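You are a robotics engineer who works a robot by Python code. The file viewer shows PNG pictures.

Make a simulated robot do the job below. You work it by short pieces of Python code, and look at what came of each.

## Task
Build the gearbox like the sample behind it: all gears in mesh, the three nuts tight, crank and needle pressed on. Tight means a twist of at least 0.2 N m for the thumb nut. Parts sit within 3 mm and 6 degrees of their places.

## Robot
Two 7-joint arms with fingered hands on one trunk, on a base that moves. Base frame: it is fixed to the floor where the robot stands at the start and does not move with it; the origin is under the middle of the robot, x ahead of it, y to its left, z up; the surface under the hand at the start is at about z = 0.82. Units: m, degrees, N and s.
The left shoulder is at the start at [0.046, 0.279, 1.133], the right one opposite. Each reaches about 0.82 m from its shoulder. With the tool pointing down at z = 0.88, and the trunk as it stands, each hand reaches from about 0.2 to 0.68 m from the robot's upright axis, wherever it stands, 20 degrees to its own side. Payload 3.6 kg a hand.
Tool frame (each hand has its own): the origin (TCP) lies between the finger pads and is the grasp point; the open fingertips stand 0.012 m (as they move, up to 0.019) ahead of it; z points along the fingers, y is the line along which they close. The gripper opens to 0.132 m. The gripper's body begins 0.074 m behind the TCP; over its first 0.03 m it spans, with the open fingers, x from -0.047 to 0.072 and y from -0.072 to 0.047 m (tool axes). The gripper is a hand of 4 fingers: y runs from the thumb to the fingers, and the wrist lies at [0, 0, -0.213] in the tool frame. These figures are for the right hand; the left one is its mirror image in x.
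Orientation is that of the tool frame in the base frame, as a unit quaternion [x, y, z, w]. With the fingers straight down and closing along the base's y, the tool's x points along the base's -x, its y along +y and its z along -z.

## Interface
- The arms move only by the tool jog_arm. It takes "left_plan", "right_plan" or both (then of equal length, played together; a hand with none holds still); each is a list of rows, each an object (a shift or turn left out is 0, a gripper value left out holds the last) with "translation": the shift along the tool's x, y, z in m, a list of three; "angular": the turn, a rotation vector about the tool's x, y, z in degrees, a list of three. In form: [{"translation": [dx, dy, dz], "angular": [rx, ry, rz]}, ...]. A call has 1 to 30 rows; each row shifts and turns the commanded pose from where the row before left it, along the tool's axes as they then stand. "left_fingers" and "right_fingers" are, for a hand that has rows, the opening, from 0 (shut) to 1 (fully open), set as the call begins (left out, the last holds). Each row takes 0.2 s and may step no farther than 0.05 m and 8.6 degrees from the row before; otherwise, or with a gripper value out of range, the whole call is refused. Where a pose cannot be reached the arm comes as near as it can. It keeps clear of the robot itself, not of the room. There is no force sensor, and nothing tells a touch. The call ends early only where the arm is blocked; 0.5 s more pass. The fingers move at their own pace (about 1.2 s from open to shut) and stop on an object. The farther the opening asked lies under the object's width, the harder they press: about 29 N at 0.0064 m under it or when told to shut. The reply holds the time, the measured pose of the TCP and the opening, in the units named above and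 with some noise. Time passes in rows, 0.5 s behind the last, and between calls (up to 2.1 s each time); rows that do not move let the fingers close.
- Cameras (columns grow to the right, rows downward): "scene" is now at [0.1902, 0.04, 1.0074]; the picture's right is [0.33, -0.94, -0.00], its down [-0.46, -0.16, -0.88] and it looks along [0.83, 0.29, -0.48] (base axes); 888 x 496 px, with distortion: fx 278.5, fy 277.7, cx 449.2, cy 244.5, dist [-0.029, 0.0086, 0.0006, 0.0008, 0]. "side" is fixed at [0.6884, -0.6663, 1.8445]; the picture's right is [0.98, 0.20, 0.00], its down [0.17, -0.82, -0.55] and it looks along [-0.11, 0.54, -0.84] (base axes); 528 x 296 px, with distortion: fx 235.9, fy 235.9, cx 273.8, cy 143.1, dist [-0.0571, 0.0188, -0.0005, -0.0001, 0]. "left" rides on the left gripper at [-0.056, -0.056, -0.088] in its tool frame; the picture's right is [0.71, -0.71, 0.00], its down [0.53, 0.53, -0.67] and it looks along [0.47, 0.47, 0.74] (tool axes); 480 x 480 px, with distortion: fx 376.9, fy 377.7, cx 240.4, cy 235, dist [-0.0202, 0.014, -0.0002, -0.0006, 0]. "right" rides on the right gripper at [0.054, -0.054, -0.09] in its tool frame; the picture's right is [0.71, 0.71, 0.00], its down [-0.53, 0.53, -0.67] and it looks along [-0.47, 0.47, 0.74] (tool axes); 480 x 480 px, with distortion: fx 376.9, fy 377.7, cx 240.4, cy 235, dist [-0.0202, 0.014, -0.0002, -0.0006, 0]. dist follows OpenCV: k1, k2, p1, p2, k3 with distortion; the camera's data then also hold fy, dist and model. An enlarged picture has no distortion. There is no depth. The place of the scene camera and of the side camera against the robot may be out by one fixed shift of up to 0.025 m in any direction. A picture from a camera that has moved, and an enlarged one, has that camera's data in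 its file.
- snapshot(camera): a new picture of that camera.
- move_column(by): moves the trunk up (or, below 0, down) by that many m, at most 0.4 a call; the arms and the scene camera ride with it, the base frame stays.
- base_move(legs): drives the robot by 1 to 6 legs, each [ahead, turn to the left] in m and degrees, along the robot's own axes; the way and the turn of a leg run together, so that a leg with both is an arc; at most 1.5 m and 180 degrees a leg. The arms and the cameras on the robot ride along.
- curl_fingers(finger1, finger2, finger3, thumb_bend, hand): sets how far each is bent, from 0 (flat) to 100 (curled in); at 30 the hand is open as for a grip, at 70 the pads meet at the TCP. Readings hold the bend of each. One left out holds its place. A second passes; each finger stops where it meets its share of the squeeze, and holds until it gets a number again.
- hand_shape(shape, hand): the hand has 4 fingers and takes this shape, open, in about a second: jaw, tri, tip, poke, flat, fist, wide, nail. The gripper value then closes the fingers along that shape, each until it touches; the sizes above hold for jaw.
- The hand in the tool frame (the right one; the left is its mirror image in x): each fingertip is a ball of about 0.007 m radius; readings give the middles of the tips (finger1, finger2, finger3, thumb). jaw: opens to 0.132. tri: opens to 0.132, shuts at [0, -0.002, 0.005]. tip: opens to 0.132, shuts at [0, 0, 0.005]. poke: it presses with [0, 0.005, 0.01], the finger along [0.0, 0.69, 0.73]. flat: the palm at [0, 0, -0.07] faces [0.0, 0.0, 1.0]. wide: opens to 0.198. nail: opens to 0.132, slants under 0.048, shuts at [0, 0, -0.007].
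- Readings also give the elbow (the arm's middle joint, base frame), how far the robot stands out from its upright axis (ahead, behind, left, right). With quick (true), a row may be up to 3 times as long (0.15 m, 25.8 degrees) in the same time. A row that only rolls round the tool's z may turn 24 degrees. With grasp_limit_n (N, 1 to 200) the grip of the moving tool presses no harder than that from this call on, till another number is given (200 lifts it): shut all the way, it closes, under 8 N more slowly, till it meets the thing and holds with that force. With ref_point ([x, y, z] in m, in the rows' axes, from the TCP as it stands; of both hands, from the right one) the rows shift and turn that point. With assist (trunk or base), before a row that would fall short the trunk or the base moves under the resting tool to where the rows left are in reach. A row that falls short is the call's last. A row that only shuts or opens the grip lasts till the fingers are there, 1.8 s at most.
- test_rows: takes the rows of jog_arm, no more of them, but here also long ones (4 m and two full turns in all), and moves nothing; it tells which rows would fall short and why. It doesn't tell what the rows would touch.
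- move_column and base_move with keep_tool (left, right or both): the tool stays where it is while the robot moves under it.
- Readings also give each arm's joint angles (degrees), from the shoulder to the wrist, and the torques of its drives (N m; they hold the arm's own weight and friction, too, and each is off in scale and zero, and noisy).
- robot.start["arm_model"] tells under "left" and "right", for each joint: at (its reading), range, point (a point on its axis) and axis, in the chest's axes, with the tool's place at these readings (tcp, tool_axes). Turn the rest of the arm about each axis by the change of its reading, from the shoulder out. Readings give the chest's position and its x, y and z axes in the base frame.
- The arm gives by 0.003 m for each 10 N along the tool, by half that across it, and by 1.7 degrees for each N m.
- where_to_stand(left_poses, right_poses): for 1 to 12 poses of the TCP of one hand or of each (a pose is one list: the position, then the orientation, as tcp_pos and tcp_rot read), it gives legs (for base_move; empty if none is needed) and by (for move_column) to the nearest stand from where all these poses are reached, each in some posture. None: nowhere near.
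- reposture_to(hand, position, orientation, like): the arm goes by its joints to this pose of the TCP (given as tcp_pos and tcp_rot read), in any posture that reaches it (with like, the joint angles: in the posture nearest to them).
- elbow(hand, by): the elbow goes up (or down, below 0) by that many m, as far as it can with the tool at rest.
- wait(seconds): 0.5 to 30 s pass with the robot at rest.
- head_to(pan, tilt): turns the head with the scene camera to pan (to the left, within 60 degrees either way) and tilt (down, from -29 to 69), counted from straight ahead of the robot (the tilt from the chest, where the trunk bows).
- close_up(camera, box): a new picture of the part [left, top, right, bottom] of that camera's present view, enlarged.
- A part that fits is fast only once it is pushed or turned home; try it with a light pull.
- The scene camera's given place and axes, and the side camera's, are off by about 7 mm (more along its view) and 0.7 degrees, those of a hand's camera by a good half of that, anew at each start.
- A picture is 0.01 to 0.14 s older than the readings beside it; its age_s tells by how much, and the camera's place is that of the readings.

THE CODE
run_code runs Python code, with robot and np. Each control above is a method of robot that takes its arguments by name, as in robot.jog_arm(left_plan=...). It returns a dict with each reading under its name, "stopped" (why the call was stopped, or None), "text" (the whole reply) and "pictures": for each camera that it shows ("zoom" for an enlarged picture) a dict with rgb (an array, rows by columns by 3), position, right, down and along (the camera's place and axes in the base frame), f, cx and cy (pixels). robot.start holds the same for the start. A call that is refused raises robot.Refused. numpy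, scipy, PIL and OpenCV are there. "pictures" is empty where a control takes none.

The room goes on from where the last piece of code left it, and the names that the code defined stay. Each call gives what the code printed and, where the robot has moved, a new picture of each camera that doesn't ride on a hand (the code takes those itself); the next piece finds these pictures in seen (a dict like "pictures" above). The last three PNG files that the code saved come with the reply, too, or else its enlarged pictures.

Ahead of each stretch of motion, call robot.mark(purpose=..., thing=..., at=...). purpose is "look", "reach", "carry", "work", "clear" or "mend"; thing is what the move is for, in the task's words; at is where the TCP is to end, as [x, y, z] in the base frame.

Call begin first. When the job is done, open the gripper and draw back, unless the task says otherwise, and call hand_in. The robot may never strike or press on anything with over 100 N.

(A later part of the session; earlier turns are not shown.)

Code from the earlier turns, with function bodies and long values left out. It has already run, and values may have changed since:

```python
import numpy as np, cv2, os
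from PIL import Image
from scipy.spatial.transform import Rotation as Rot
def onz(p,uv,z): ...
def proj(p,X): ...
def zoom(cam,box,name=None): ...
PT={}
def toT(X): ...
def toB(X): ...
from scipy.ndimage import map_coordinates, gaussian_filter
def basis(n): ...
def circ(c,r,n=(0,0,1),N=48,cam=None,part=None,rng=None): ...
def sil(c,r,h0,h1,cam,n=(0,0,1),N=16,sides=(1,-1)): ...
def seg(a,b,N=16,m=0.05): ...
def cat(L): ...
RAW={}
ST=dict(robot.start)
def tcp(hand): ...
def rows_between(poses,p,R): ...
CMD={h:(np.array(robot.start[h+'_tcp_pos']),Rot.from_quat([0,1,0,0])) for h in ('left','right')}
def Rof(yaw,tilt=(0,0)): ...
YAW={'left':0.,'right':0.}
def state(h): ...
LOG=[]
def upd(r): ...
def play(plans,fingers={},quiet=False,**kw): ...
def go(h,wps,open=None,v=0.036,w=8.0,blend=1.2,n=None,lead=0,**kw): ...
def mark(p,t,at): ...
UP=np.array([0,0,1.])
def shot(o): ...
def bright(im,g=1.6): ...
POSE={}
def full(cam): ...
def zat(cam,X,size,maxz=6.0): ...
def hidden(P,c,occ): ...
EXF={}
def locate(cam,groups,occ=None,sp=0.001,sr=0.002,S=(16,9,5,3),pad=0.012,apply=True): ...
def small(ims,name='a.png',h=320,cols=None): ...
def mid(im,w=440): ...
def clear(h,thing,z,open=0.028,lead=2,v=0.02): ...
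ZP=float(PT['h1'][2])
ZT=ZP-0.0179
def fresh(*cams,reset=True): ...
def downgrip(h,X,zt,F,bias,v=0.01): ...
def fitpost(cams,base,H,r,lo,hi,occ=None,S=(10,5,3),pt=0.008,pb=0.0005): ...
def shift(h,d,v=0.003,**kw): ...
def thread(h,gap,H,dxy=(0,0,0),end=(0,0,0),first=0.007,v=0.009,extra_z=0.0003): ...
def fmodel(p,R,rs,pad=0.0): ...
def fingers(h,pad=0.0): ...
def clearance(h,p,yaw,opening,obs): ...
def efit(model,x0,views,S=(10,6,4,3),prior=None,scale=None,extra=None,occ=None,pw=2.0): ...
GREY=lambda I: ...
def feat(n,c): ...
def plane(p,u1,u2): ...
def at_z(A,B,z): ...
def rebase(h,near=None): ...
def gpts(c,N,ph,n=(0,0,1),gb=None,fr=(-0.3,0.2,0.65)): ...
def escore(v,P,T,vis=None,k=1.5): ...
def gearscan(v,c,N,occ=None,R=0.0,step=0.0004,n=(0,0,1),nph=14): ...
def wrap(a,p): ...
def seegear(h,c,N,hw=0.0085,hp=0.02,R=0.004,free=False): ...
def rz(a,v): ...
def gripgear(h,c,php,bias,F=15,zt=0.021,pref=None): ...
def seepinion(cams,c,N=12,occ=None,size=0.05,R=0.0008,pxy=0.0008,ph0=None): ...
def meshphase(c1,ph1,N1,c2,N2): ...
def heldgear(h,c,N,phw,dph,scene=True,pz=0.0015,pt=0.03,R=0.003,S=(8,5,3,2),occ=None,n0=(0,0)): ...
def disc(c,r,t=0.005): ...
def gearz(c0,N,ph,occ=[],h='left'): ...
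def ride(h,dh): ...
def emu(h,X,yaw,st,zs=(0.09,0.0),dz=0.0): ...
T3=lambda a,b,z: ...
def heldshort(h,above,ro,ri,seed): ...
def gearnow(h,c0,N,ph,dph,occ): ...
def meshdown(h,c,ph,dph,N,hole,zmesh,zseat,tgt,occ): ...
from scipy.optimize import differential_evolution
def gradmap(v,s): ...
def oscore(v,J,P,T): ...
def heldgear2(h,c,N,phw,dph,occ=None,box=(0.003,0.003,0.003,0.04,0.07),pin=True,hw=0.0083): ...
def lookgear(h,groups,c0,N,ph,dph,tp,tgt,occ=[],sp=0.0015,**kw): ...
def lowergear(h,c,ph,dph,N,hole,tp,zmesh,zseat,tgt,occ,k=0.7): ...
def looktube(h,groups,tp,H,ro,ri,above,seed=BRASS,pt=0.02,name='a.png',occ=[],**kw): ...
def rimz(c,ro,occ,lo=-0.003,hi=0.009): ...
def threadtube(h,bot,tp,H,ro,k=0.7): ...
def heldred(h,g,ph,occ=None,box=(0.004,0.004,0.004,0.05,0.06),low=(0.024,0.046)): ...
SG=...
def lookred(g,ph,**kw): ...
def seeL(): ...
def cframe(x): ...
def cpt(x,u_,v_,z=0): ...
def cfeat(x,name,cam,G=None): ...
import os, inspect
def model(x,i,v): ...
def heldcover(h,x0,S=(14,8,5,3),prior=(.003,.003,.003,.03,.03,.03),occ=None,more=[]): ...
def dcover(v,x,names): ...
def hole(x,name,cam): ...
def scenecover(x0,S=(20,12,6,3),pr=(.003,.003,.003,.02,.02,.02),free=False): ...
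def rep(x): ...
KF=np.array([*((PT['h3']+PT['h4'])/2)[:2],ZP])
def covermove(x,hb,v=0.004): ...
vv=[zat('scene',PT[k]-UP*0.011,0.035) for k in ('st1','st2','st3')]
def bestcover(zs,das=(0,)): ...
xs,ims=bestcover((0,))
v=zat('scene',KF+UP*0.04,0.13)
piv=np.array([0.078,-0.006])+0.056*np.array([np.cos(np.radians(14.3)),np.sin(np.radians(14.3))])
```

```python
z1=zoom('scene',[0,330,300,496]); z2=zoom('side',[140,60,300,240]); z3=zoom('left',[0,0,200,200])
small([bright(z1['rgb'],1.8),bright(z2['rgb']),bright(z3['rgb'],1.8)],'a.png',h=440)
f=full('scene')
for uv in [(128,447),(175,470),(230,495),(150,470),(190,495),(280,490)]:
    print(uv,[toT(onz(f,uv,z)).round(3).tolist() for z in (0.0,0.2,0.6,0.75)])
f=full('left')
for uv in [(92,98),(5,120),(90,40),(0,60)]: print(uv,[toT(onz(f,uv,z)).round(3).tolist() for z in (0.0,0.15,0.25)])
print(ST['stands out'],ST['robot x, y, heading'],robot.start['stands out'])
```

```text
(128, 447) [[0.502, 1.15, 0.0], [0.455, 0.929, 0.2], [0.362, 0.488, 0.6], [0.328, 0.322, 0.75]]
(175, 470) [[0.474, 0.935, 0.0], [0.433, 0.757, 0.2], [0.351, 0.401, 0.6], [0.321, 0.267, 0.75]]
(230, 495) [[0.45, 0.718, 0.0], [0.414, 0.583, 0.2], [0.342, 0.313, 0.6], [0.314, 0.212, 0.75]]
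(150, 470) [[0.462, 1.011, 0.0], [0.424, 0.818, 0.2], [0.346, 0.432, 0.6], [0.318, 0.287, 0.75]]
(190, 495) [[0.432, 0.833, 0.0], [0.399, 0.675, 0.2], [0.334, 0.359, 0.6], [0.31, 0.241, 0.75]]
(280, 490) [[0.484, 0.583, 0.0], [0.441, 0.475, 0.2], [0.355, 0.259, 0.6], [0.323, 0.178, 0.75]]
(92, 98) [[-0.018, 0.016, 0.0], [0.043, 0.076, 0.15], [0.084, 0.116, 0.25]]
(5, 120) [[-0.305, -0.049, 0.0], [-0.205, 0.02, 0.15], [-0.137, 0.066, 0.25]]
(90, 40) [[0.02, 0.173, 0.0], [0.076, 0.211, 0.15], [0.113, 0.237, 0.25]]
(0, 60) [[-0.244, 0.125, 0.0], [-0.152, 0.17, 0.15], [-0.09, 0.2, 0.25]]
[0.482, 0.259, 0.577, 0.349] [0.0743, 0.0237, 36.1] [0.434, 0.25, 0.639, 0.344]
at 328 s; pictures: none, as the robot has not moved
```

```python
o=[cv2.resize(i,(int(i.shape[1]*440/i.shape[0]),440),interpolation=cv2.INTER_AREA) for i in [bright(z1['rgb'],1.8),bright(z2['rgb']),bright(z3['rgb'],1.8)]]
print([i.shape for i in o]); Image.fromarray(np.hstack(o)).save('d.png'); print(os.path.getsize('d.png'))
```

```text
[(440, 784, 3), (440, 784, 3), (440, 440, 3)]
938840
at 328 s; pictures: none, as the robot has not moved
```

```python
Image.fromarray(np.hstack(o[:2])).save('a.png'); Image.fromarray(o[2]).save('b.png')
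```

```text
at 328 s; pictures: a.png, b.png
```

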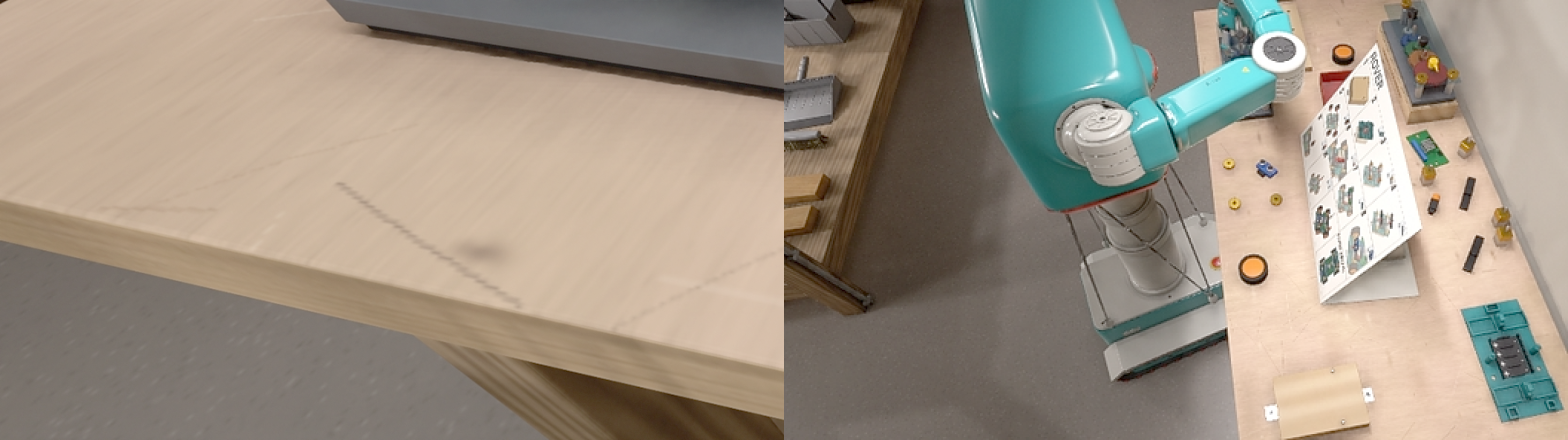

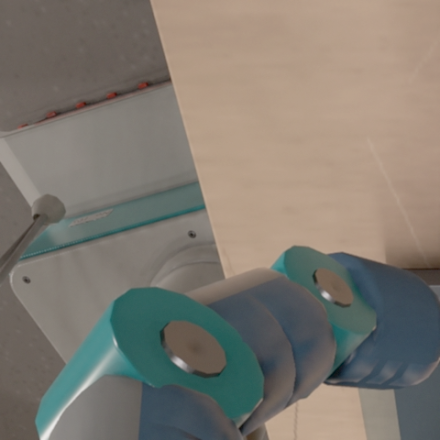

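```python
mark('reach','thumb nut',np.r_[PT['nutC'][:2],0.834])
h0=ST['robot x, y, heading'][2]
r=robot.base_move(legs=[[0,-22.3]]); upd(r); print(r['stopped'],ST['robot x, y, heading'])
dh=ST['robot x, y, heading'][2]-h0
r=robot.head_to(pan=26,tilt=33); upd(r)
ride('right',dh); ride('left',dh)
print(toT([*ST['robot x, y, heading'][:2],0]), ST['robot x, y, heading'][2]-21.83)
fresh('scene','right','left')
Image.fromarray(np.hstack([RAW['right']['rgb'],RAW['left']['rgb']])).save('a.png')
```

```text
None [0.0714, 0.0428, 13.6]
right t 331.5 T [0.4644 0.0382 0.9457] yaw 44.3 err mm [0. 0. 0.] deg [-0.23  0.14  0.12] w 0.0379 q [92.3, 10.5, -67.5, 85.7, 86.9, -95.1, -28.3]
left t 331.5 T [0.5426 0.2352 0.9953] yaw 134.3 err mm [0. 0. 0.] deg [ 0.09  0.21 -0.31] w 0.0353 q [78.5, 71.6, -60.3, 112.3, -80.9, 95.7, 88.9]
[0.0822 0.0133 0.    ] -8.229999999999999
at 331 s; pictures: scene, side, a.png
```

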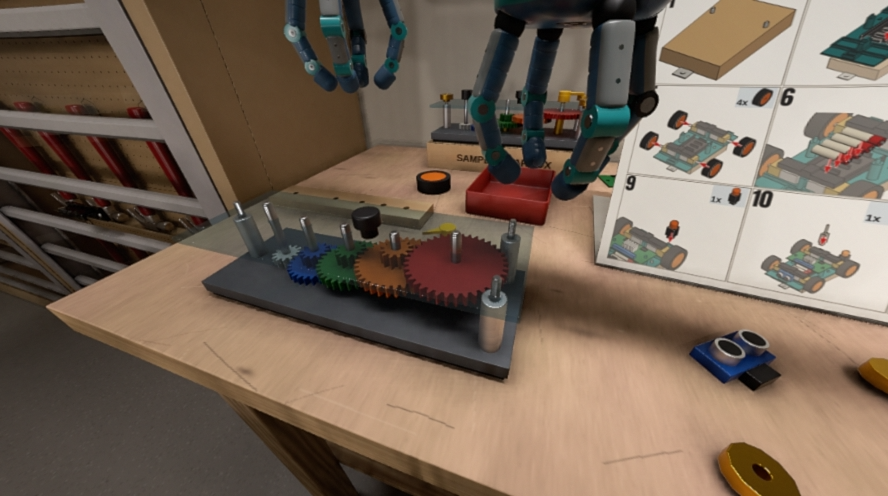

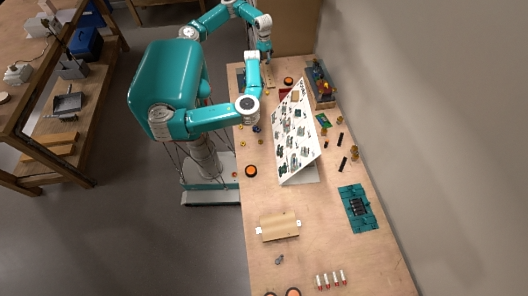

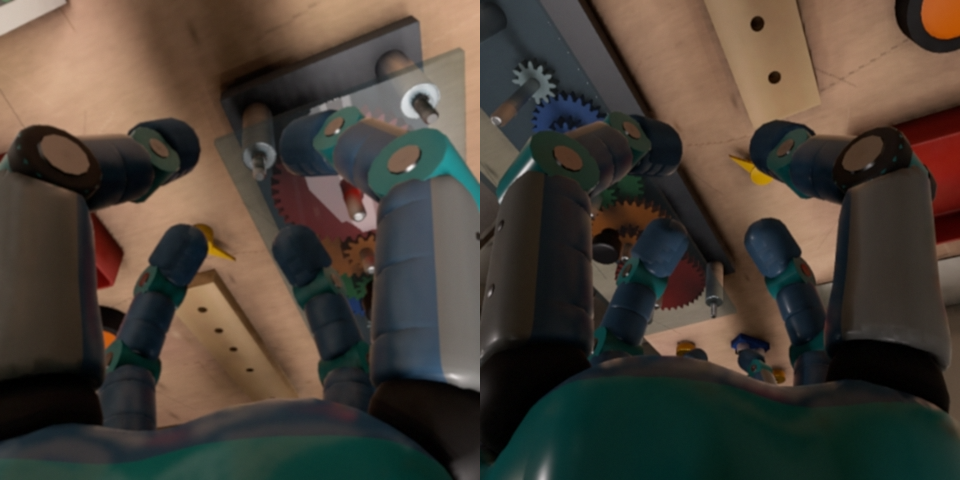

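```python
SG=[(['eN'],PT['cNR']*0.8+PT['cNL']*0.2,0.06),(['eN'],PT['cNR']*0.15+PT['cNL']*0.85,0.07),(['SO1'],),(['SO2'],),(['SO3'],),(['eR'],(PT['cNR']*0.6+PT['cFR']*0.4),0.06),(['eL'],PT['cNL']*0.7+PT['cFL']*0.3,0.04)]
ims=locate('scene',SG,sp=0.006,sr=0.005,S=(40,25,12,6,3),pad=0.02,occ=fingers('right'))
Image.fromarray(np.vstack([np.hstack([cv2.resize(i,(444,248)) for i in ims[:4]]),np.hstack([cv2.resize(i,(444,248)) for i in ims[3:]])])).save('a.png')
RG=[(['SO3'],),(['SO2'],),(['eR'],),(['Rh5','Ch5'],)]
ims=locate('right',RG,sp=0.003,sr=0.002,S=(30,16,8,4,3),pad=0.015,occ=fingers('right'))
Image.fromarray(np.hstack([cv2.resize(i,(400,400)) for i in ims])).save('b.png')
v=zat('scene',PT['nutA']-UP*0.005,0.04); Image.fromarray(bright(v['rgb'])).save('c.png')
```

```text
locate scene [ 5.    0.34 -0.15] [0.007 0.125 0.   ] [(40, 100, 0.24), (45, 100, 0.23), (27, 28, 0.54), (28, 28, 0.25), (18, 28, 0.09), (25, 30, 0.34), (21, 30, 0.68)]
locate right [2.2  0.66 0.33] [-0.011 -0.014 -0.007] [(26, 28, 0.18), (16, 28, 0.39), (2, 30, 2.09), (32, 36, 0.72)]
at 331 s; pictures: a.png, b.png, c.png
```

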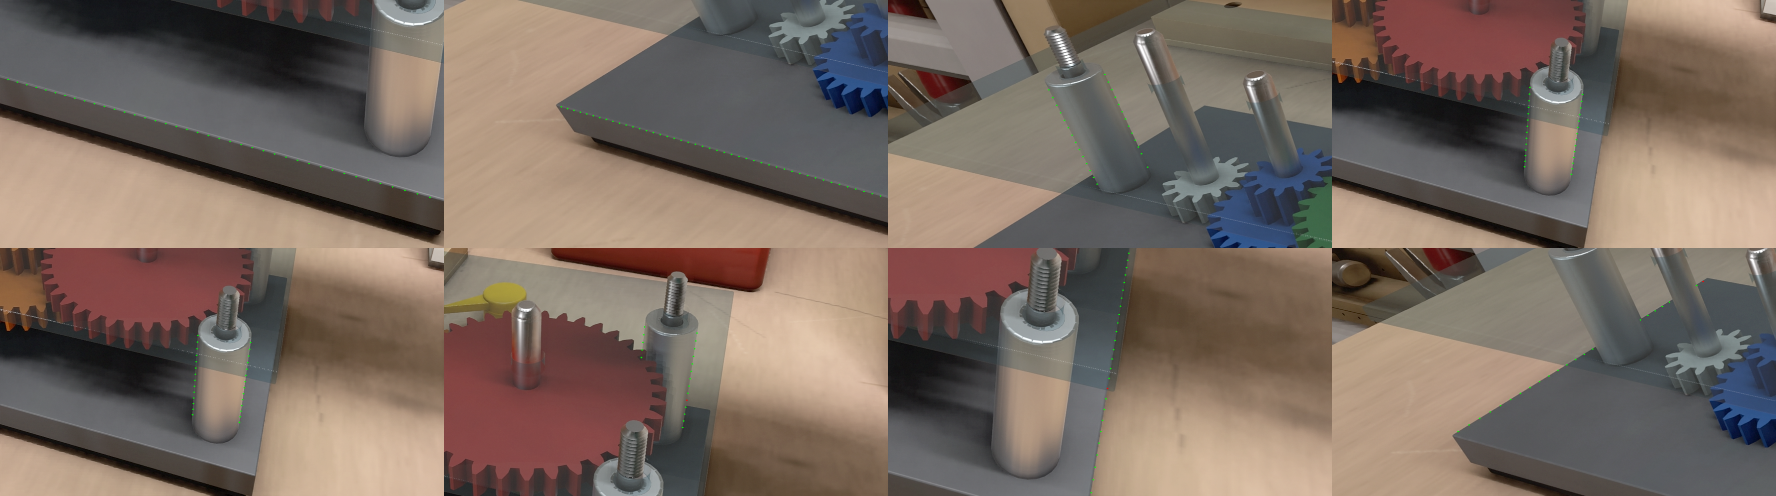

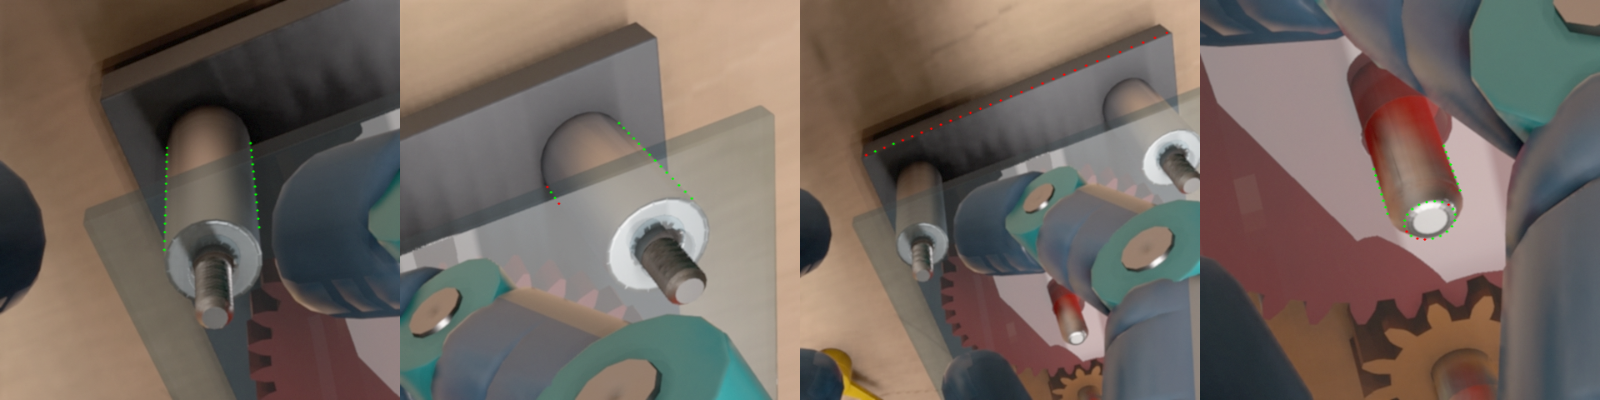

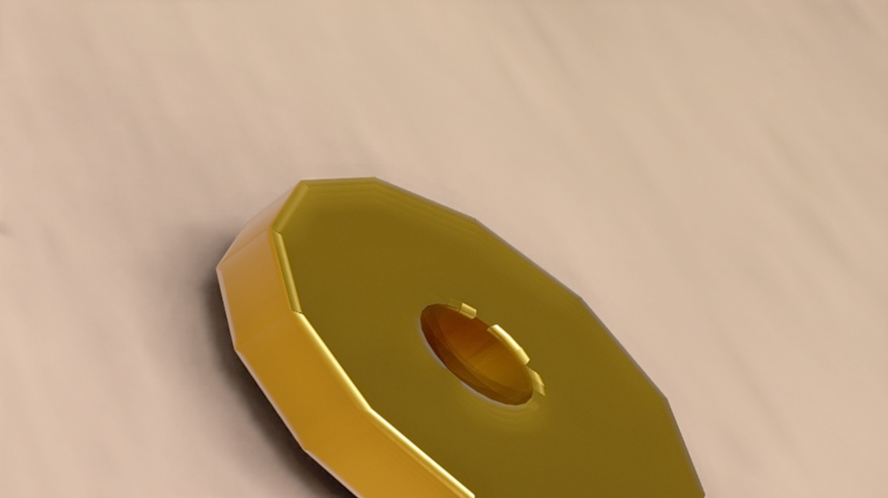

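```python
print(toT(POSE['scene'][0]), toT(ST['chest position']))
def tr(h,L):
    r=robot.test_rows(**{h+'_plan':rows_between([(np.array(p),Rof(y)) for p,y in L],*CMD[h])}); return r['text'].split(chr(10))[0]
for k in ('st3','st2'):
    for z in (0.9,0.915):
        X=np.r_[PT[k][:2],z]
        print(k,z,tr('right',[(X,y) for y in [44,80,120,150,170,150,120,90,60,30,0,-30,-60,-90,-120,-140]]))
for k in ('nutC','nutB'):
    for y in (-60,0,60,120):
        print(k,y,tr('right',[(np.r_[PT[k][:2],0.93],(44+y)/2),(np.r_[PT[k][:2],0.9],y),(np.r_[PT[k][:2],0.833],y)]))
for k in ('nutC','nutB','nutA'):
    print(k,{y:clearance('right',np.r_[PT[k][:2],0.834],y,0.042,{'sens':(toB([.44,-.10,0]),0.028,0.842),**{n:(PT[n],0.013,0.833) for n in ('nutA','nutB','nutC') if n!=k}}) for y in (0,22,45,67)})
f=full('scene'); print([toT(onz(f,uv,ZT+0.005)).round(3) for uv in [(690,352),(757,392),(780,378),(745,328),(778,350)]])
```

```text
[0.2657 0.0441 1.0027] [0.0907 0.0113 1.1226]
st3 0.9 every row is in reach
st3 0.915 every row is in reach
st2 0.9 every row is in reach
st2 0.915 every row is in reach
nutC -60 every row is in reach
nutC 0 every row is in reach
nutC 60 every row is in reach
nutC 120 every row is in reach
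nutB -60 every row is in reach
nutB 0 every row is in reach
nutB 60 every row is in reach
nutB 120 every row is in reach
nutC {0: {'sens': np.float64(26.0), 'nutA': np.float64(86.2), 'nutB': np.float64(30.2)}, 22: {'sens': np.float64(18.1), 'nutA': np.float64(91.5), 'nutB': np.float64(26.6)}, 45: {'sens': np.float64(21.2), 'nutA': np.float64(79.4), 'nutB': np.float64(34.0)}, 67: {'sens': np.float64(33.5), 'nutA': np.float64(77.4), 'nutB': np.float64(42.7)}}
nutB {0: {'sens': np.float64(43.4), 'nutA': np.float64(48.8), 'nutC': np.float64(30.2)}, 22: {'sens': np.float64(55.8), 'nutA': np.float64(43.7), 'nutC': np.float64(26.6)}, 45: {'sens': np.float64(46.9), 'nutA': np.float64(49.2), 'nutC': np.float64(34.0)}, 67: {'sens': np.float64(39.7), 'nutA': np.float64(62.0), 'nutC': np.float64(42.7)}}
nutA {0: {'sens': np.float64(3.4), 'nutB': np.float64(48.8), 'nutC': np.float64(86.2)}, 22: {'sens': np.float64(3.4), 'nutB': np.float64(43.7), 'nutC': np.float64(91.5)}, 45: {'sens': np.float64(14.7), 'nutB': np.float64(49.2), 'nutC': np.float64(79.4)}, 67: {'sens': np.float64(14.7), 'nutB': np.float64(62.0), 'nutC': np.float64(77.4)}}
[array([ 0.436, -0.082,  0.825]), array([ 0.414, -0.112,  0.825]), array([ 0.431, -0.132,  0.825]), array([ 0.474, -0.132,  0.825]), array([ 0.457, -0.144,  0.825])]
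at 331 s; pictures: scene, side
```

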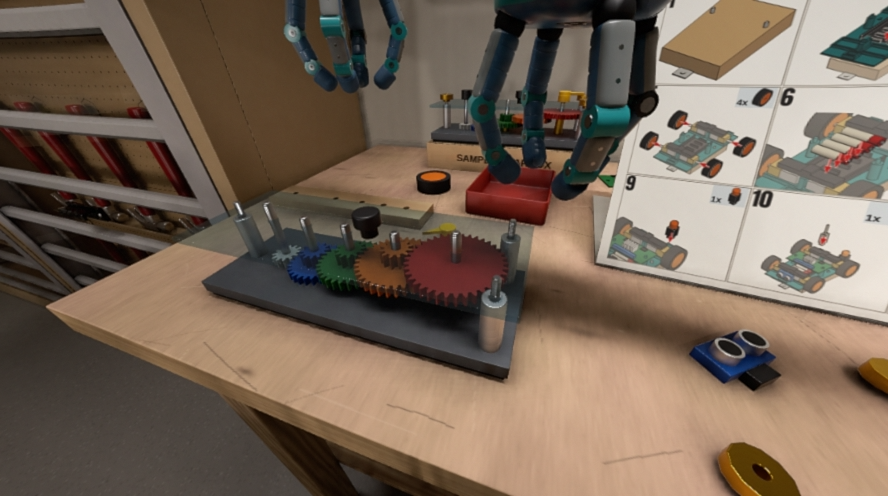

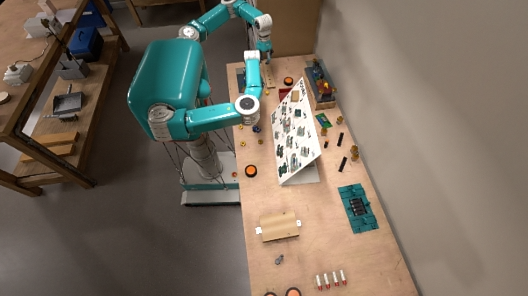

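```python
for y in (-17,140):
    for a in (0.39,0.38,0.37,0.36,0.35,0.34,0.33):
        print(y,a,tr('right',[(toB([0.43,0.05,0.9]),(44+y)/2),(toB([0.42,0.05,0.9]),y),(toB([a,0.05,0.9]),y)])[:150])
z2=zoom('side',[185,75,265,135]); Image.fromarray(bright(z2['rgb'],1.2)).save('a.png')
```

```text
-17 0.39 every row is in reach
-17 0.38 every row is in reach
-17 0.37 every row is in reach
-17 0.36 every row is in reach
-17 0.35 every row is in reach
-17 0.34 every row is in reach
-17 0.33 right hand would fall short: row 3 (row 3: the arm would meet the robot's body; short by 0.006 m and 0.0 degrees; the last pose is in reach with the t
140 0.39 every row is in reach
140 0.38 every row is in reach
140 0.37 every row is in reach
140 0.36 every row is in reach
140 0.35 every row is in reach
140 0.34 every row is in reach
140 0.33 every row is in reach
at 331 s; pictures: scene, side, a.png
```

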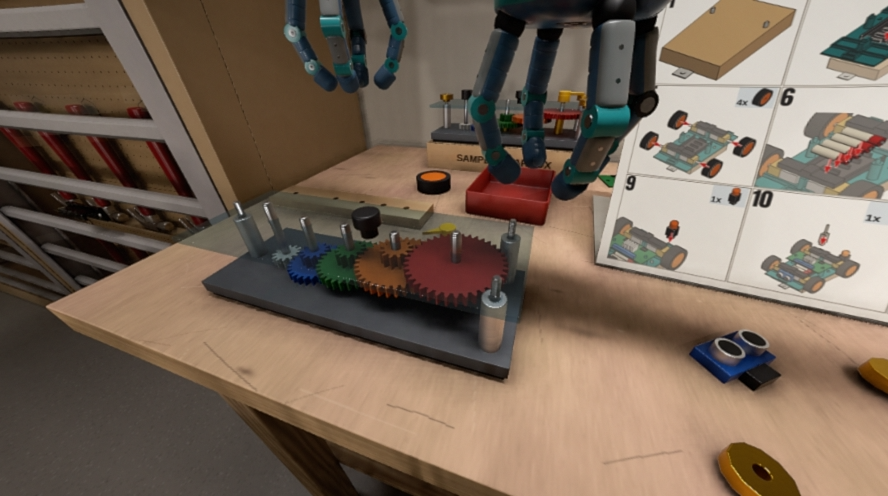

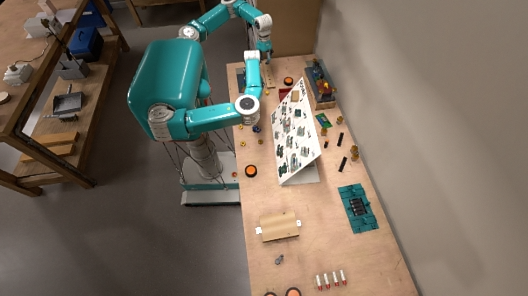

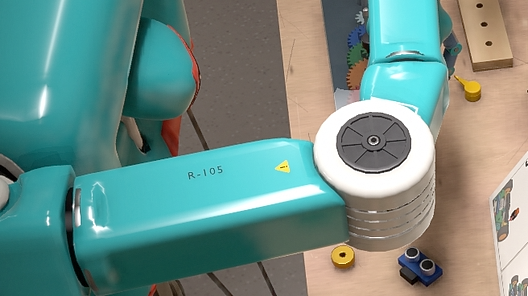

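```python
src='''
NUT=dict(R=0.013,ri=0.0033,H=0.013,hh=0.009)
def nutpts(c,ph,n=(0,0,1),R=None,ri=None,cam=None,low=False):
    R=R or NUT['R']; ri=ri or NUT['ri']; e1,e2,n=basis(n); a=ph+np.radians(15)+np.arange(13)*np.pi/6
    V=np.array(c)+R*(np.outer(np.cos(a),e1)+np.outer(np.sin(a),e2)); L=[circ(c,ri,n,N=24)]
    d=np.array(cam['position'])-c; d=d-(d@n)*n; d/=np.linalg.norm(d)
    for i in range(12):
        m=((V[i]+V[i+1])/2-c)@d/R
        if low: L.append(seg(V[i]-n*(NUT['hh'] if low[i] else 0),V[i+1]-n*(NUT['hh'] if low[i] else 0),5,0.18))
        else: L.append(seg(V[i],V[i+1],5,0.18))
    return cat(L)
def nearside(c,ph,cam):
    a=ph+np.radians(30)+np.arange(12)*np.pi/6; d=np.array(cam['position'])-c
    return list((np.cos(a)*d[0]+np.sin(a)*d[1])>NUT['R'])
def seenut(cams,c,occ=None,box=(0.005,0.005,0.0,0.0),pz=0.0003,pt=0.002,free=False,size=0.045,ph0=None):
    """c: guess of the top face's middle; returns middle, phase (azimuth of a flat), axis"""
    c=np.array(c,float); views=[zat(k,c-UP*0.003,size) for k in cams]; J=[gradmap(v,2.0) for v in views]
    def allp(x,v,low):
        n=np.array([x[4],x[5],1.]); n/=np.linalg.norm(n)
        return nutpts(c+x[:3],x[3],n,NUT['R']+(x[6] if len(x)>6 else 0),NUT['ri']+(x[7] if len(x)>6 else 0),v,low)
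    def f(x):
        s=0
        for v,j in zip(views,J):
            P,T=allp(x,v,nearside(c,x[3],v)); k=~hidden(P,v['position'],occ) if occ else np.ones(len(P),bool)
            k1=k.copy(); k1[24:]=False; k[:24]=False
            s+=(oscore(v,j,P[k],T[k]) if k.any() else 0)+(0.7*oscore(v,j,P[k1],T[k1]) if k1.any() else 0)
        return -s
    e=1e-6; b=[(-box[0],box[0]),(-box[1],box[1]),(-box[2]-e,box[2]+e),(0,np.pi/6) if ph0 is None else (ph0-0.1,ph0+0.1),(-box[3]-e,box[3]+e),(-box[3]-e,box[3]+e)]
    x0=differential_evolution(f,b,popsize=10,maxiter=30,seed=1,tol=1e-3,polish=False).x
    lows=[nearside(c,x0[3],v) for v in views]; k=0.001 if free else 0.00005
    x,q,ims=efit(lambda x,i,v:allp(x,v,lows[i]),np.r_[x0,0,0],views,S=(6,4,3),prior=[.002,.002,pz,.1,pt,pt,k,k],occ=occ,scale=[1e-3]*3+[.05,.02,.02,1e-3,1e-3])
    n=np.array([x[4],x[5],1.]); n/=np.linalg.norm(n); t=c+x[:3]
    print('nut',q,'T',toT(t).round(4),'over plate %.2f'%((t[2]-ZP)*1000),'flat az %.1f'%np.degrees(x[3]),'lean',np.degrees(toT(n))[:2].round(2),(x[6:]*1000).round(2) if free else '')
    return t,x[3],n,[mid(i,480)[:480] for i in ims]
'''
open('lib22.py','w').write(src); exec(src)
X=PT['nutC'].copy()
mark('reach','thumb nut',np.r_[X[:2],0.8355])
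go('right',[(toB([0.452,-0.06,0.935]),55,(0,0),0.03),(toB([0.448,-0.19,0.90]),66.8,None,0.03),(np.r_[X[:2],0.862]+toB([-0.002,0,0]),None,None,0.016)],open=0.044)
fresh('right')
t,ph,n,ims=seenut(['right'],X,occ=fingers('right',0.002),free=True)
Image.fromarray(np.hstack([RAW['right']['rgb']]+ims)).save('a.png')
```

```text
right t 334.5 T [ 0.4476 -0.1978  0.862 ] yaw 66.8 err mm [ 1.5 -0.6 -0.5] deg [-0.09  0.35  0.36] w 0.0431 q [70.2, 48.3, -68.8, 115.2, 80.1, -89.2, -63.8]
nut [(84, 84, 0.13)] T [ 0.4476 -0.198   0.8327] over plate -4.98 flat az 6.0 lean [-0.01  0.01] [-0.06  0.03]
at 335 s; pictures: scene, side, a.png
```

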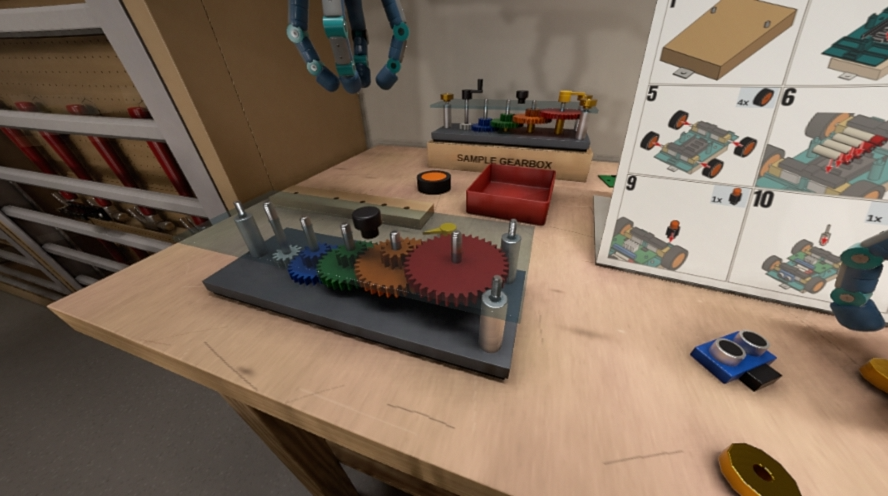

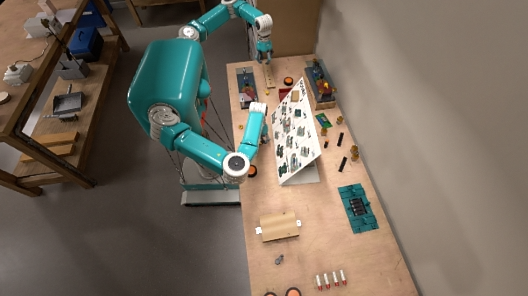

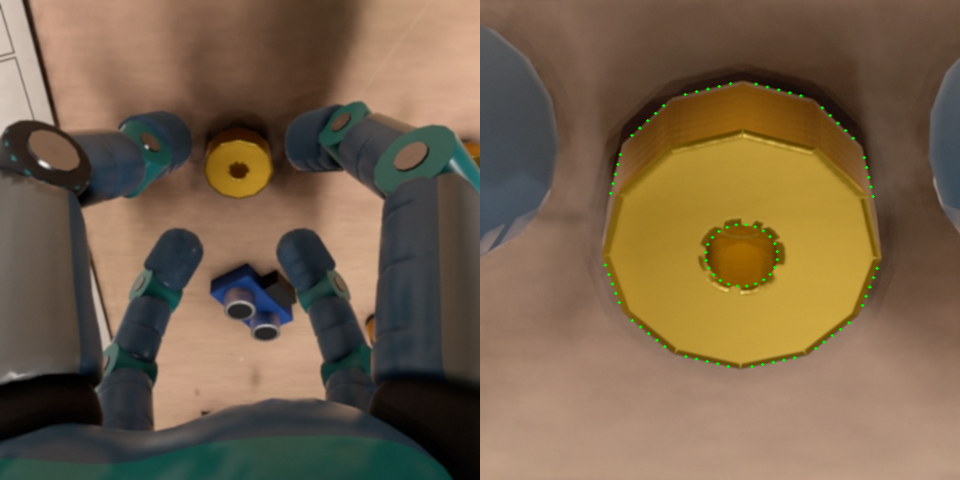

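```python
NUT.update(R=0.01294,ri=0.00333)
MOUNT={'right':np.array([0.054,-0.054,-0.09]),'left':np.array([-0.056,-0.056,-0.088])}
def tcpcam(h):
    return np.array(RAW[h]['position'])-tcp(h)[1].apply(MOUNT[h])
print(toT(t-tcp('right')[0])*1000,toT(t-tcpcam('right'))*1000)
pT=(tcp('right')[0]+tcpcam('right'))/2; d=np.r_[t[:2],ZT+0.0158]-pT; p0=CMD['right'][0].copy()
go('right',[(p0+d*[1,1,0.4],66.2,None,0.01),(p0+d,None,None,0.008)],quiet=True)
def shut(h,F,n=5):
    r=play({h:[state(h)]*n},{h:0.0},quiet=True,grasp_limit_n=F); print('t',ST['t'],'w',ST[h+'_grip_width'],ST[h+'_fingertips'])
shut('right',15)
fresh('right')
t,ph,n,ims=seenut(['right'],t,occ=fingers('right',0.001),box=(0.003,0.003,0,0))
print(toT(t-tcp('right')[0])*1000,toT(t-tcpcam('right'))*1000)
Image.fromarray(np.hstack([RAW['right']['rgb']]+ims)).save('a.png')
```

```text
[ -1.2119   0.9248 -28.7551] [ -0.8409  -0.1708 -29.6159]
t 338.0 w 0.0202 [[0.0165, 0.0, 0.005], [0.0003, 0.0152, 0.0043], [-0.0162, 0.0008, 0.0052], [0.0, -0.0167, 0.0046]]
nut [(24, 84, 0.91)] T [ 0.4457 -0.1989  0.8328] over plate -4.94 flat az 8.8 lean [-0.   -0.01] 
[-0.9395 -1.3351 -4.2095] [-1.2192 -1.0786 -5.9679]
at 338 s; pictures: scene, side, a.png
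```

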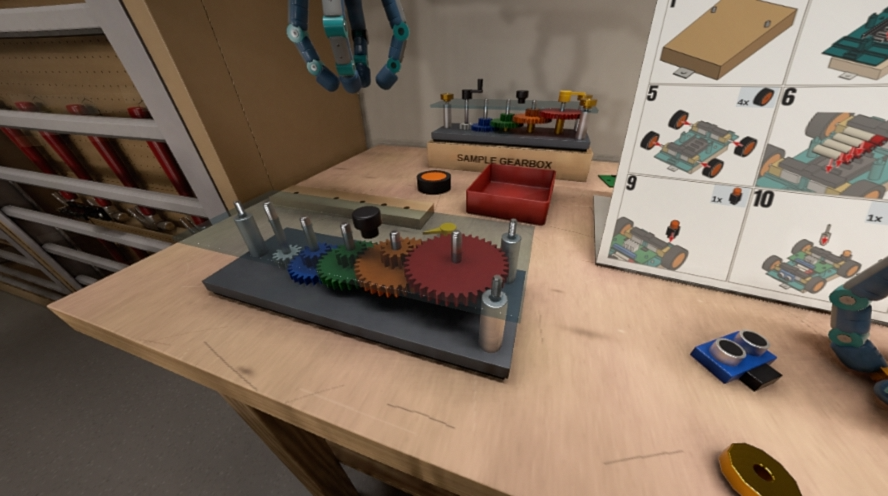

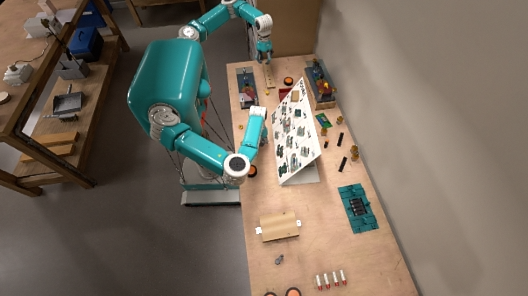

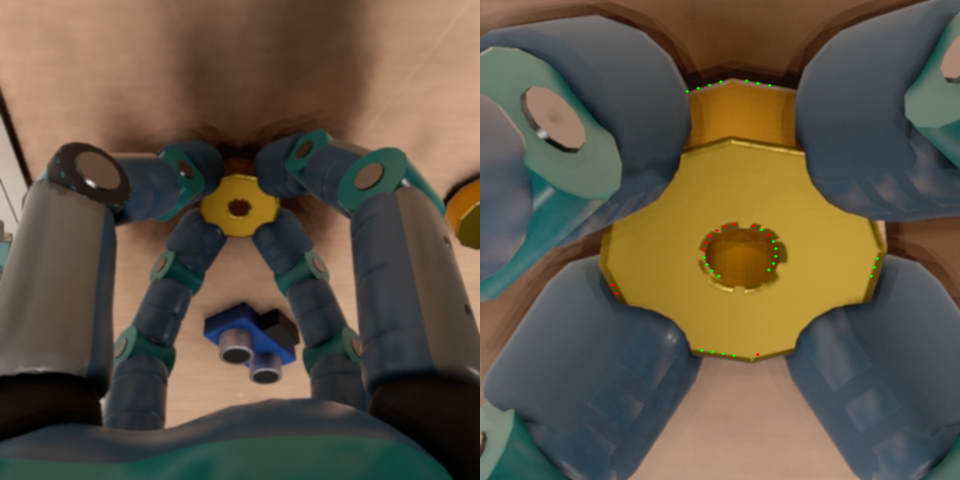

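```python
S3=PT['st3'].copy()
mark('carry','thumb nut',S3+UP*0.016)
p0=CMD['right'][0].copy(); rel=t-tcp('right')[0]; ph_rel=ph-np.radians(YAW['right'])
go('right',[(p0+UP*0.02,None,None,0.012),(toB([0.45,-0.15,0.92]),85,None,0.03),(toB([0.458,0.01,0.935]),140,None,0.03),(S3+UP*0.024+toB([-0.002,0,0]),156.8,None,0.016)])
print(ST['right_fingertips'])
fresh('right','scene','left')
ims=locate('scene',SG,sp=0.006,sr=0.005,S=(25,12,6,3),pad=0.02,occ=fingers('right'))
tg=tcp('right')[0]-UP*0.005
v1=zat('scene',tg-UP*0.015,0.06); v2=zat('right',tg-UP*0.012,0.07); v3=zat('left',tg-UP*0.012,0.07)
Image.fromarray(np.hstack([mid(bright(v1['rgb']),600)[:480],bright(v2['rgb']),bright(v3['rgb'])])).save('a.png')
```

```text
right t 341.7 T [0.4615 0.0576 0.9216] yaw 156.8 err mm [ 1.1 -0.6 -1.4] deg [-0.13  0.49  0.02] w 0.0202 q [91.8, 7.0, -70.0, 81.7, 86.5, -92.6, -141.4]
[[0.0165, 0.0, 0.005], [0.0003, 0.0152, 0.0043], [-0.0162, 0.0008, 0.0052], [0.0, -0.0167, 0.0046]]
locate scene [ 4.58  0.53 -0.35] [0.005 0.047 0.022] [(40, 100, 0.12), (45, 100, 0.29), (27, 28, 0.8), (28, 28, 0.25), (17, 28, 0.1), (26, 30, 0.4), (15, 30, 0.82)]
at 342 s; pictures: scene, side, a.png
```

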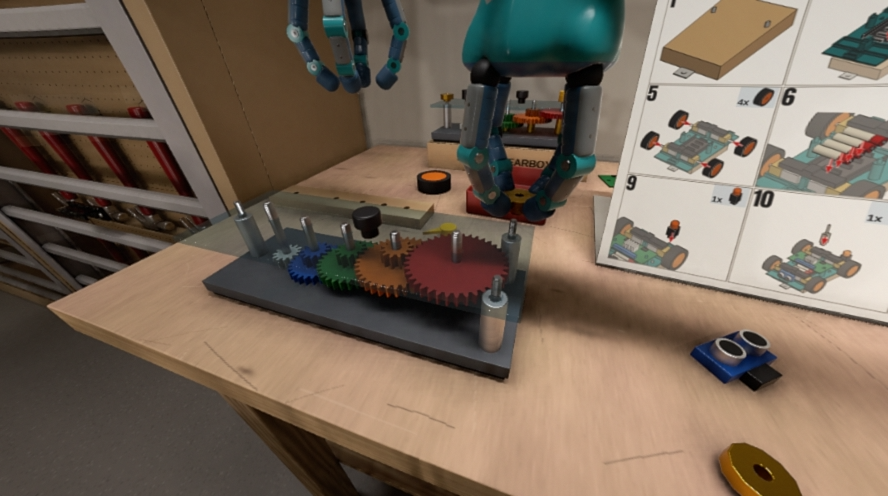

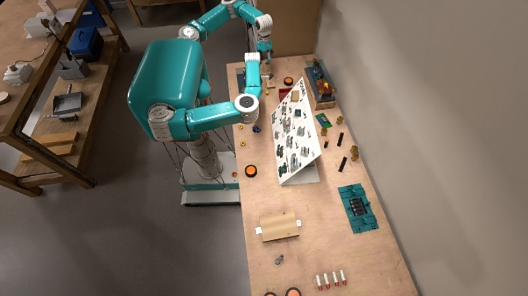

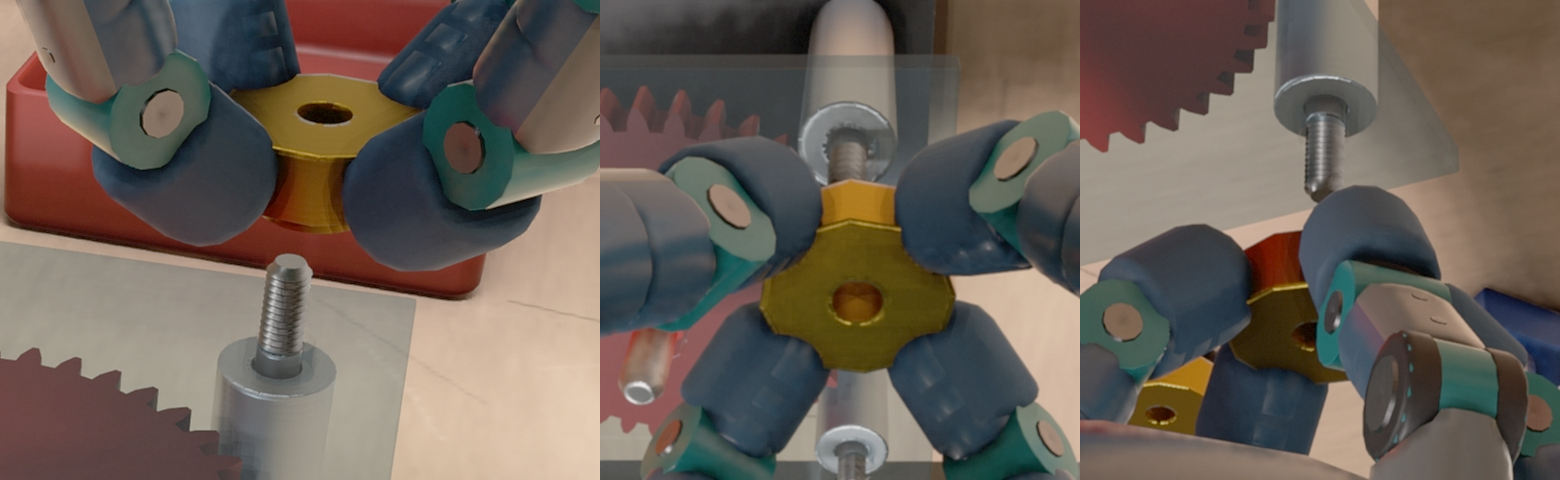

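```python
for k in ('st1','st2','st3'):
    EXF['P'+k]=(lambda k:lambda c:cat([circ(PT[k],0.00195,N=20)]))(k)
    EXF['B'+k]=(lambda k:lambda c:sil(PT[k],0.00295,-0.002,-0.011,c,N=12))(k)
occR=fingers('right',0.0005)+[(tg-UP*0.009,tg,0.013)]
ims=locate('right',[(['SO3','Sst3'],),(['Sst2','Bst2'],),(['Rh5','Ch5'],)],sp=0.003,sr=0.002,S=(30,16,8,4,3),pad=0.012,occ=occR)
ims2=locate('left',[(['SO3','Bst3'],),(['eR'],),(['eF'],PT['cFR']*0.8+PT['cFL']*0.2,0.07)],sp=0.003,sr=0.002,S=(30,16,8,4,3),pad=0.012,occ=occR+fingers('left'))
Image.fromarray(np.hstack([cv2.resize(i,(290,290)) for i in ims+ims2])).save('b.png')
F=fingers('right',-0.001)
t,ph,n,ims=seenut(['scene','right','left'],tg,occ=F,box=(0.005,0.005,0.003,0.05),pz=0.002,pt=0.04,ph0=ph_rel+np.radians(YAW['right']))
print(toT(t-S3)*1000, toT(t-tcp('right')[0])*1000)
Image.fromarray(np.hstack(ims)).save('a.png')
```

```text
locate right [-2.25  1.78 -0.85] [ 0.02   0.003 -0.016] [(41, 60, 0.49), (47, 56, 0.72), (14, 36, 0.79)]
locate left [ 0.28 -0.71  0.76] [-0.058 -0.016 -0.08 ] [(36, 52, 0.2), (6, 30, 0.35), (36, 100, 0.43)]
nut [(8, 84, 0.83), (11, 84, 0.97), (33, 84, 0.52)] T [0.4604 0.0529 0.9179] over plate 80.15 flat az 101.2 lean [0.61 0.49] 
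[-3.1121 -4.72   20.2647] [-1.882  -3.7752 -2.3204]
at 342 s; pictures: b.png, a.png
```

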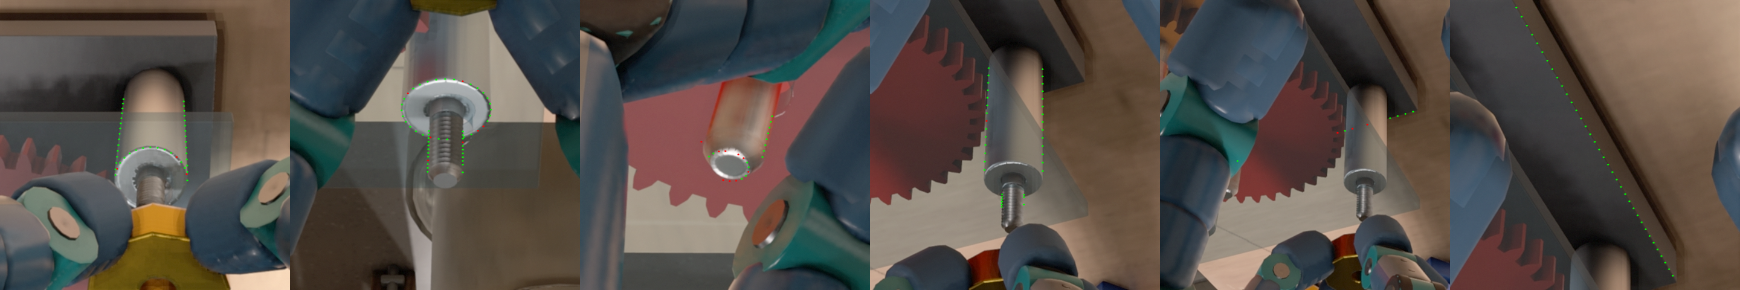

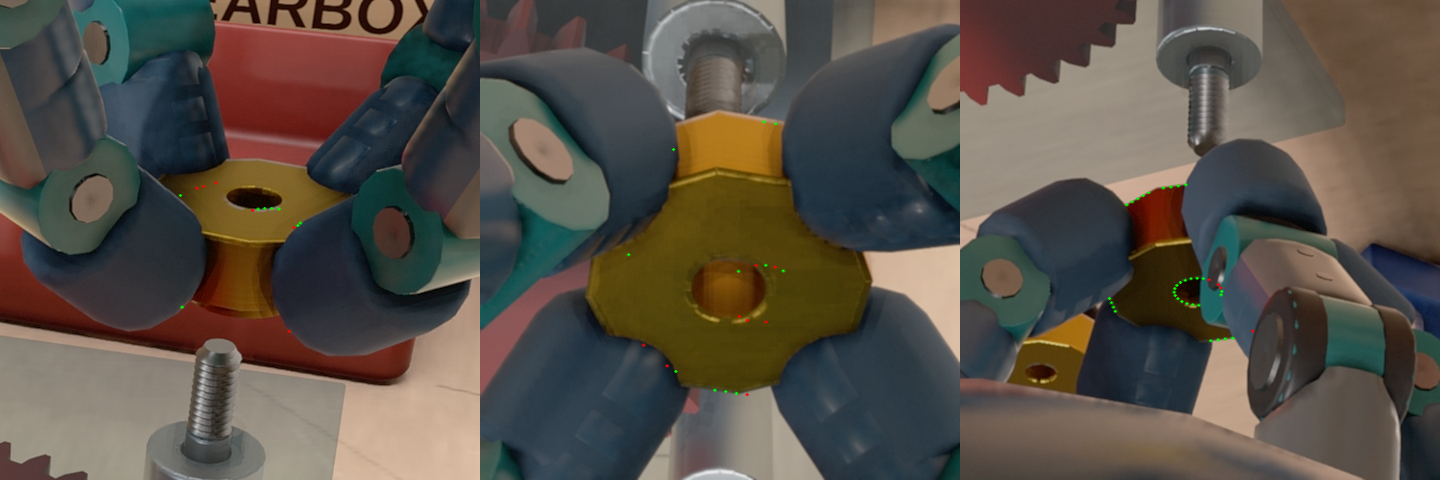

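```python
src='''
def nutmask(v,P):
    """true where the picture near these points is brass-coloured"""
    if '_y' not in v:
        I=gaussian_filter(v['rgb'].astype(float),(1,1,0)); m=((I[...,0]-I[...,2])/(I[...,0]+8)>0.58)&(I[...,1]>0.3*I[...,0])&(I[...,0]>25)
        v['_y']=cv2.dilate(m.astype(np.uint8),np.ones((7,7),np.uint8))>0; v['_y0']=m
    u=np.atleast_2d(proj(v,P)).round().astype(int); H,W=v['_y'].shape
    return v['_y'][np.clip(u[:,1],0,H-1),np.clip(u[:,0],0,W-1)]
def nutall(c,ph,n,v):
    """outline, near top edge, hole"""
    low=nearside(c,ph,v); A=nutpts(c,ph,n,cam=v,low=low); B=nutpts(c,ph,n,cam=v); k=np.r_[np.zeros(24,bool),np.repeat(low,5)]
    return cat([A,(B[0][k],B[1][k])])
def heldnut(h,c,ph,cams=('scene',),occ=None,R=0.005,pt=0.03,dph=0.12,size=0.045):
    c=np.array(c,float); F=fingers(h,-0.0012)+(occ or [])
    def search1(v,c,dirs,lim,dph):
        J=gradmap(v,2.0); P0,T0=nutall(c,ph,UP,v); k=~hidden(P0,v['position'],F); k[:24]=True; k1=k.copy(); k1[24:]=False; k2=k&~k1; low=nearside(c,ph,v)
        def f(x):
            Rz=Rot.from_euler('z',x[-1]); P=Rz.apply(P0-c)+c+np.array(x[:-1])@np.array(dirs); T=Rz.apply(T0)
            return -(oscore(v,J,P[k2],T[k2])+oscore(v,J,P[k1],T[k1]))*(0.3+nutmask(v,P[k]).mean())
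        x=differential_evolution(f,[(-l,l) for l in lim]+[(-dph-1e-6,dph+1e-6)],popsize=20,maxiter=40,seed=1,tol=1e-3,polish=False).x
        return c+np.array(x[:-1])@np.array(dirs),ph+x[-1]
    vh=zat(h,c-UP*0.003,size); c,ph=search1(vh,c,[[1,0,0],[0,1,0]],[R,R],dph)
    views=[vh]+[zat(k,c-UP*0.003,size) for k in cams]
    if cams:
        d=c-vh['position']; d/=np.linalg.norm(d); e=np.cross(d,UP); e/=np.linalg.norm(e)
        c,_=search1(views[1],c,[d,e],[0.006,0.001],0)
    def model(x,i,v):
        n=np.array([x[4],x[5],1.]); n/=np.linalg.norm(n); P0,T0=nutall(c,ph,UP,v); a=np.cross(UP,n)
        Rr=Rot.from_rotvec(a)*Rot.from_euler('z',x[3]); return Rr.apply(P0-c)+c+x[:3],Rr.apply(T0)
    x,q,ims=efit(model,np.zeros(6),views,S=(8,6,4,3),prior=[.002,.002,.002 if cams else .0002,.1,pt,pt],occ=F,scale=[1e-3]*3+[.05,.02,.02])
    n=np.array([x[4],x[5],1.]); n/=np.linalg.norm(n); t=c+x[:3]
    print('held nut',q,'over plate %.2f'%((t[2]-ZP)*1000),'top-tcp',(toT(t-tcp(h)[0])*1000).round(2),'flat az %.1f'%np.degrees(ph+x[3]),'lean',np.degrees(toT(n))[:2].round(2))
    return t,ph+x[3],n,[mid(i,480)[:480] for i in ims]
'''
open('lib23.py','w').write(src); exec(src)
t,ph,n,ims=heldnut('right',tg,np.radians(156.8),cams=('scene','left'))
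print(toT(t-S3)*1000,toT(t-n*0.013-S3)*1000)
Image.fromarray(np.hstack(ims)).save('a.png')
```

```text
held nut [(47, 114, 1.14), (61, 114, 0.52), (28, 114, 1.23)] over plate 81.83 top-tcp [-0.11 -0.99 -0.64] flat az 158.7 lean [-0.69 -0.87]
[-1.3443 -1.9312 21.9435] [-1.1867 -1.7336  8.946 ]
at 342 s; pictures: a.png
```

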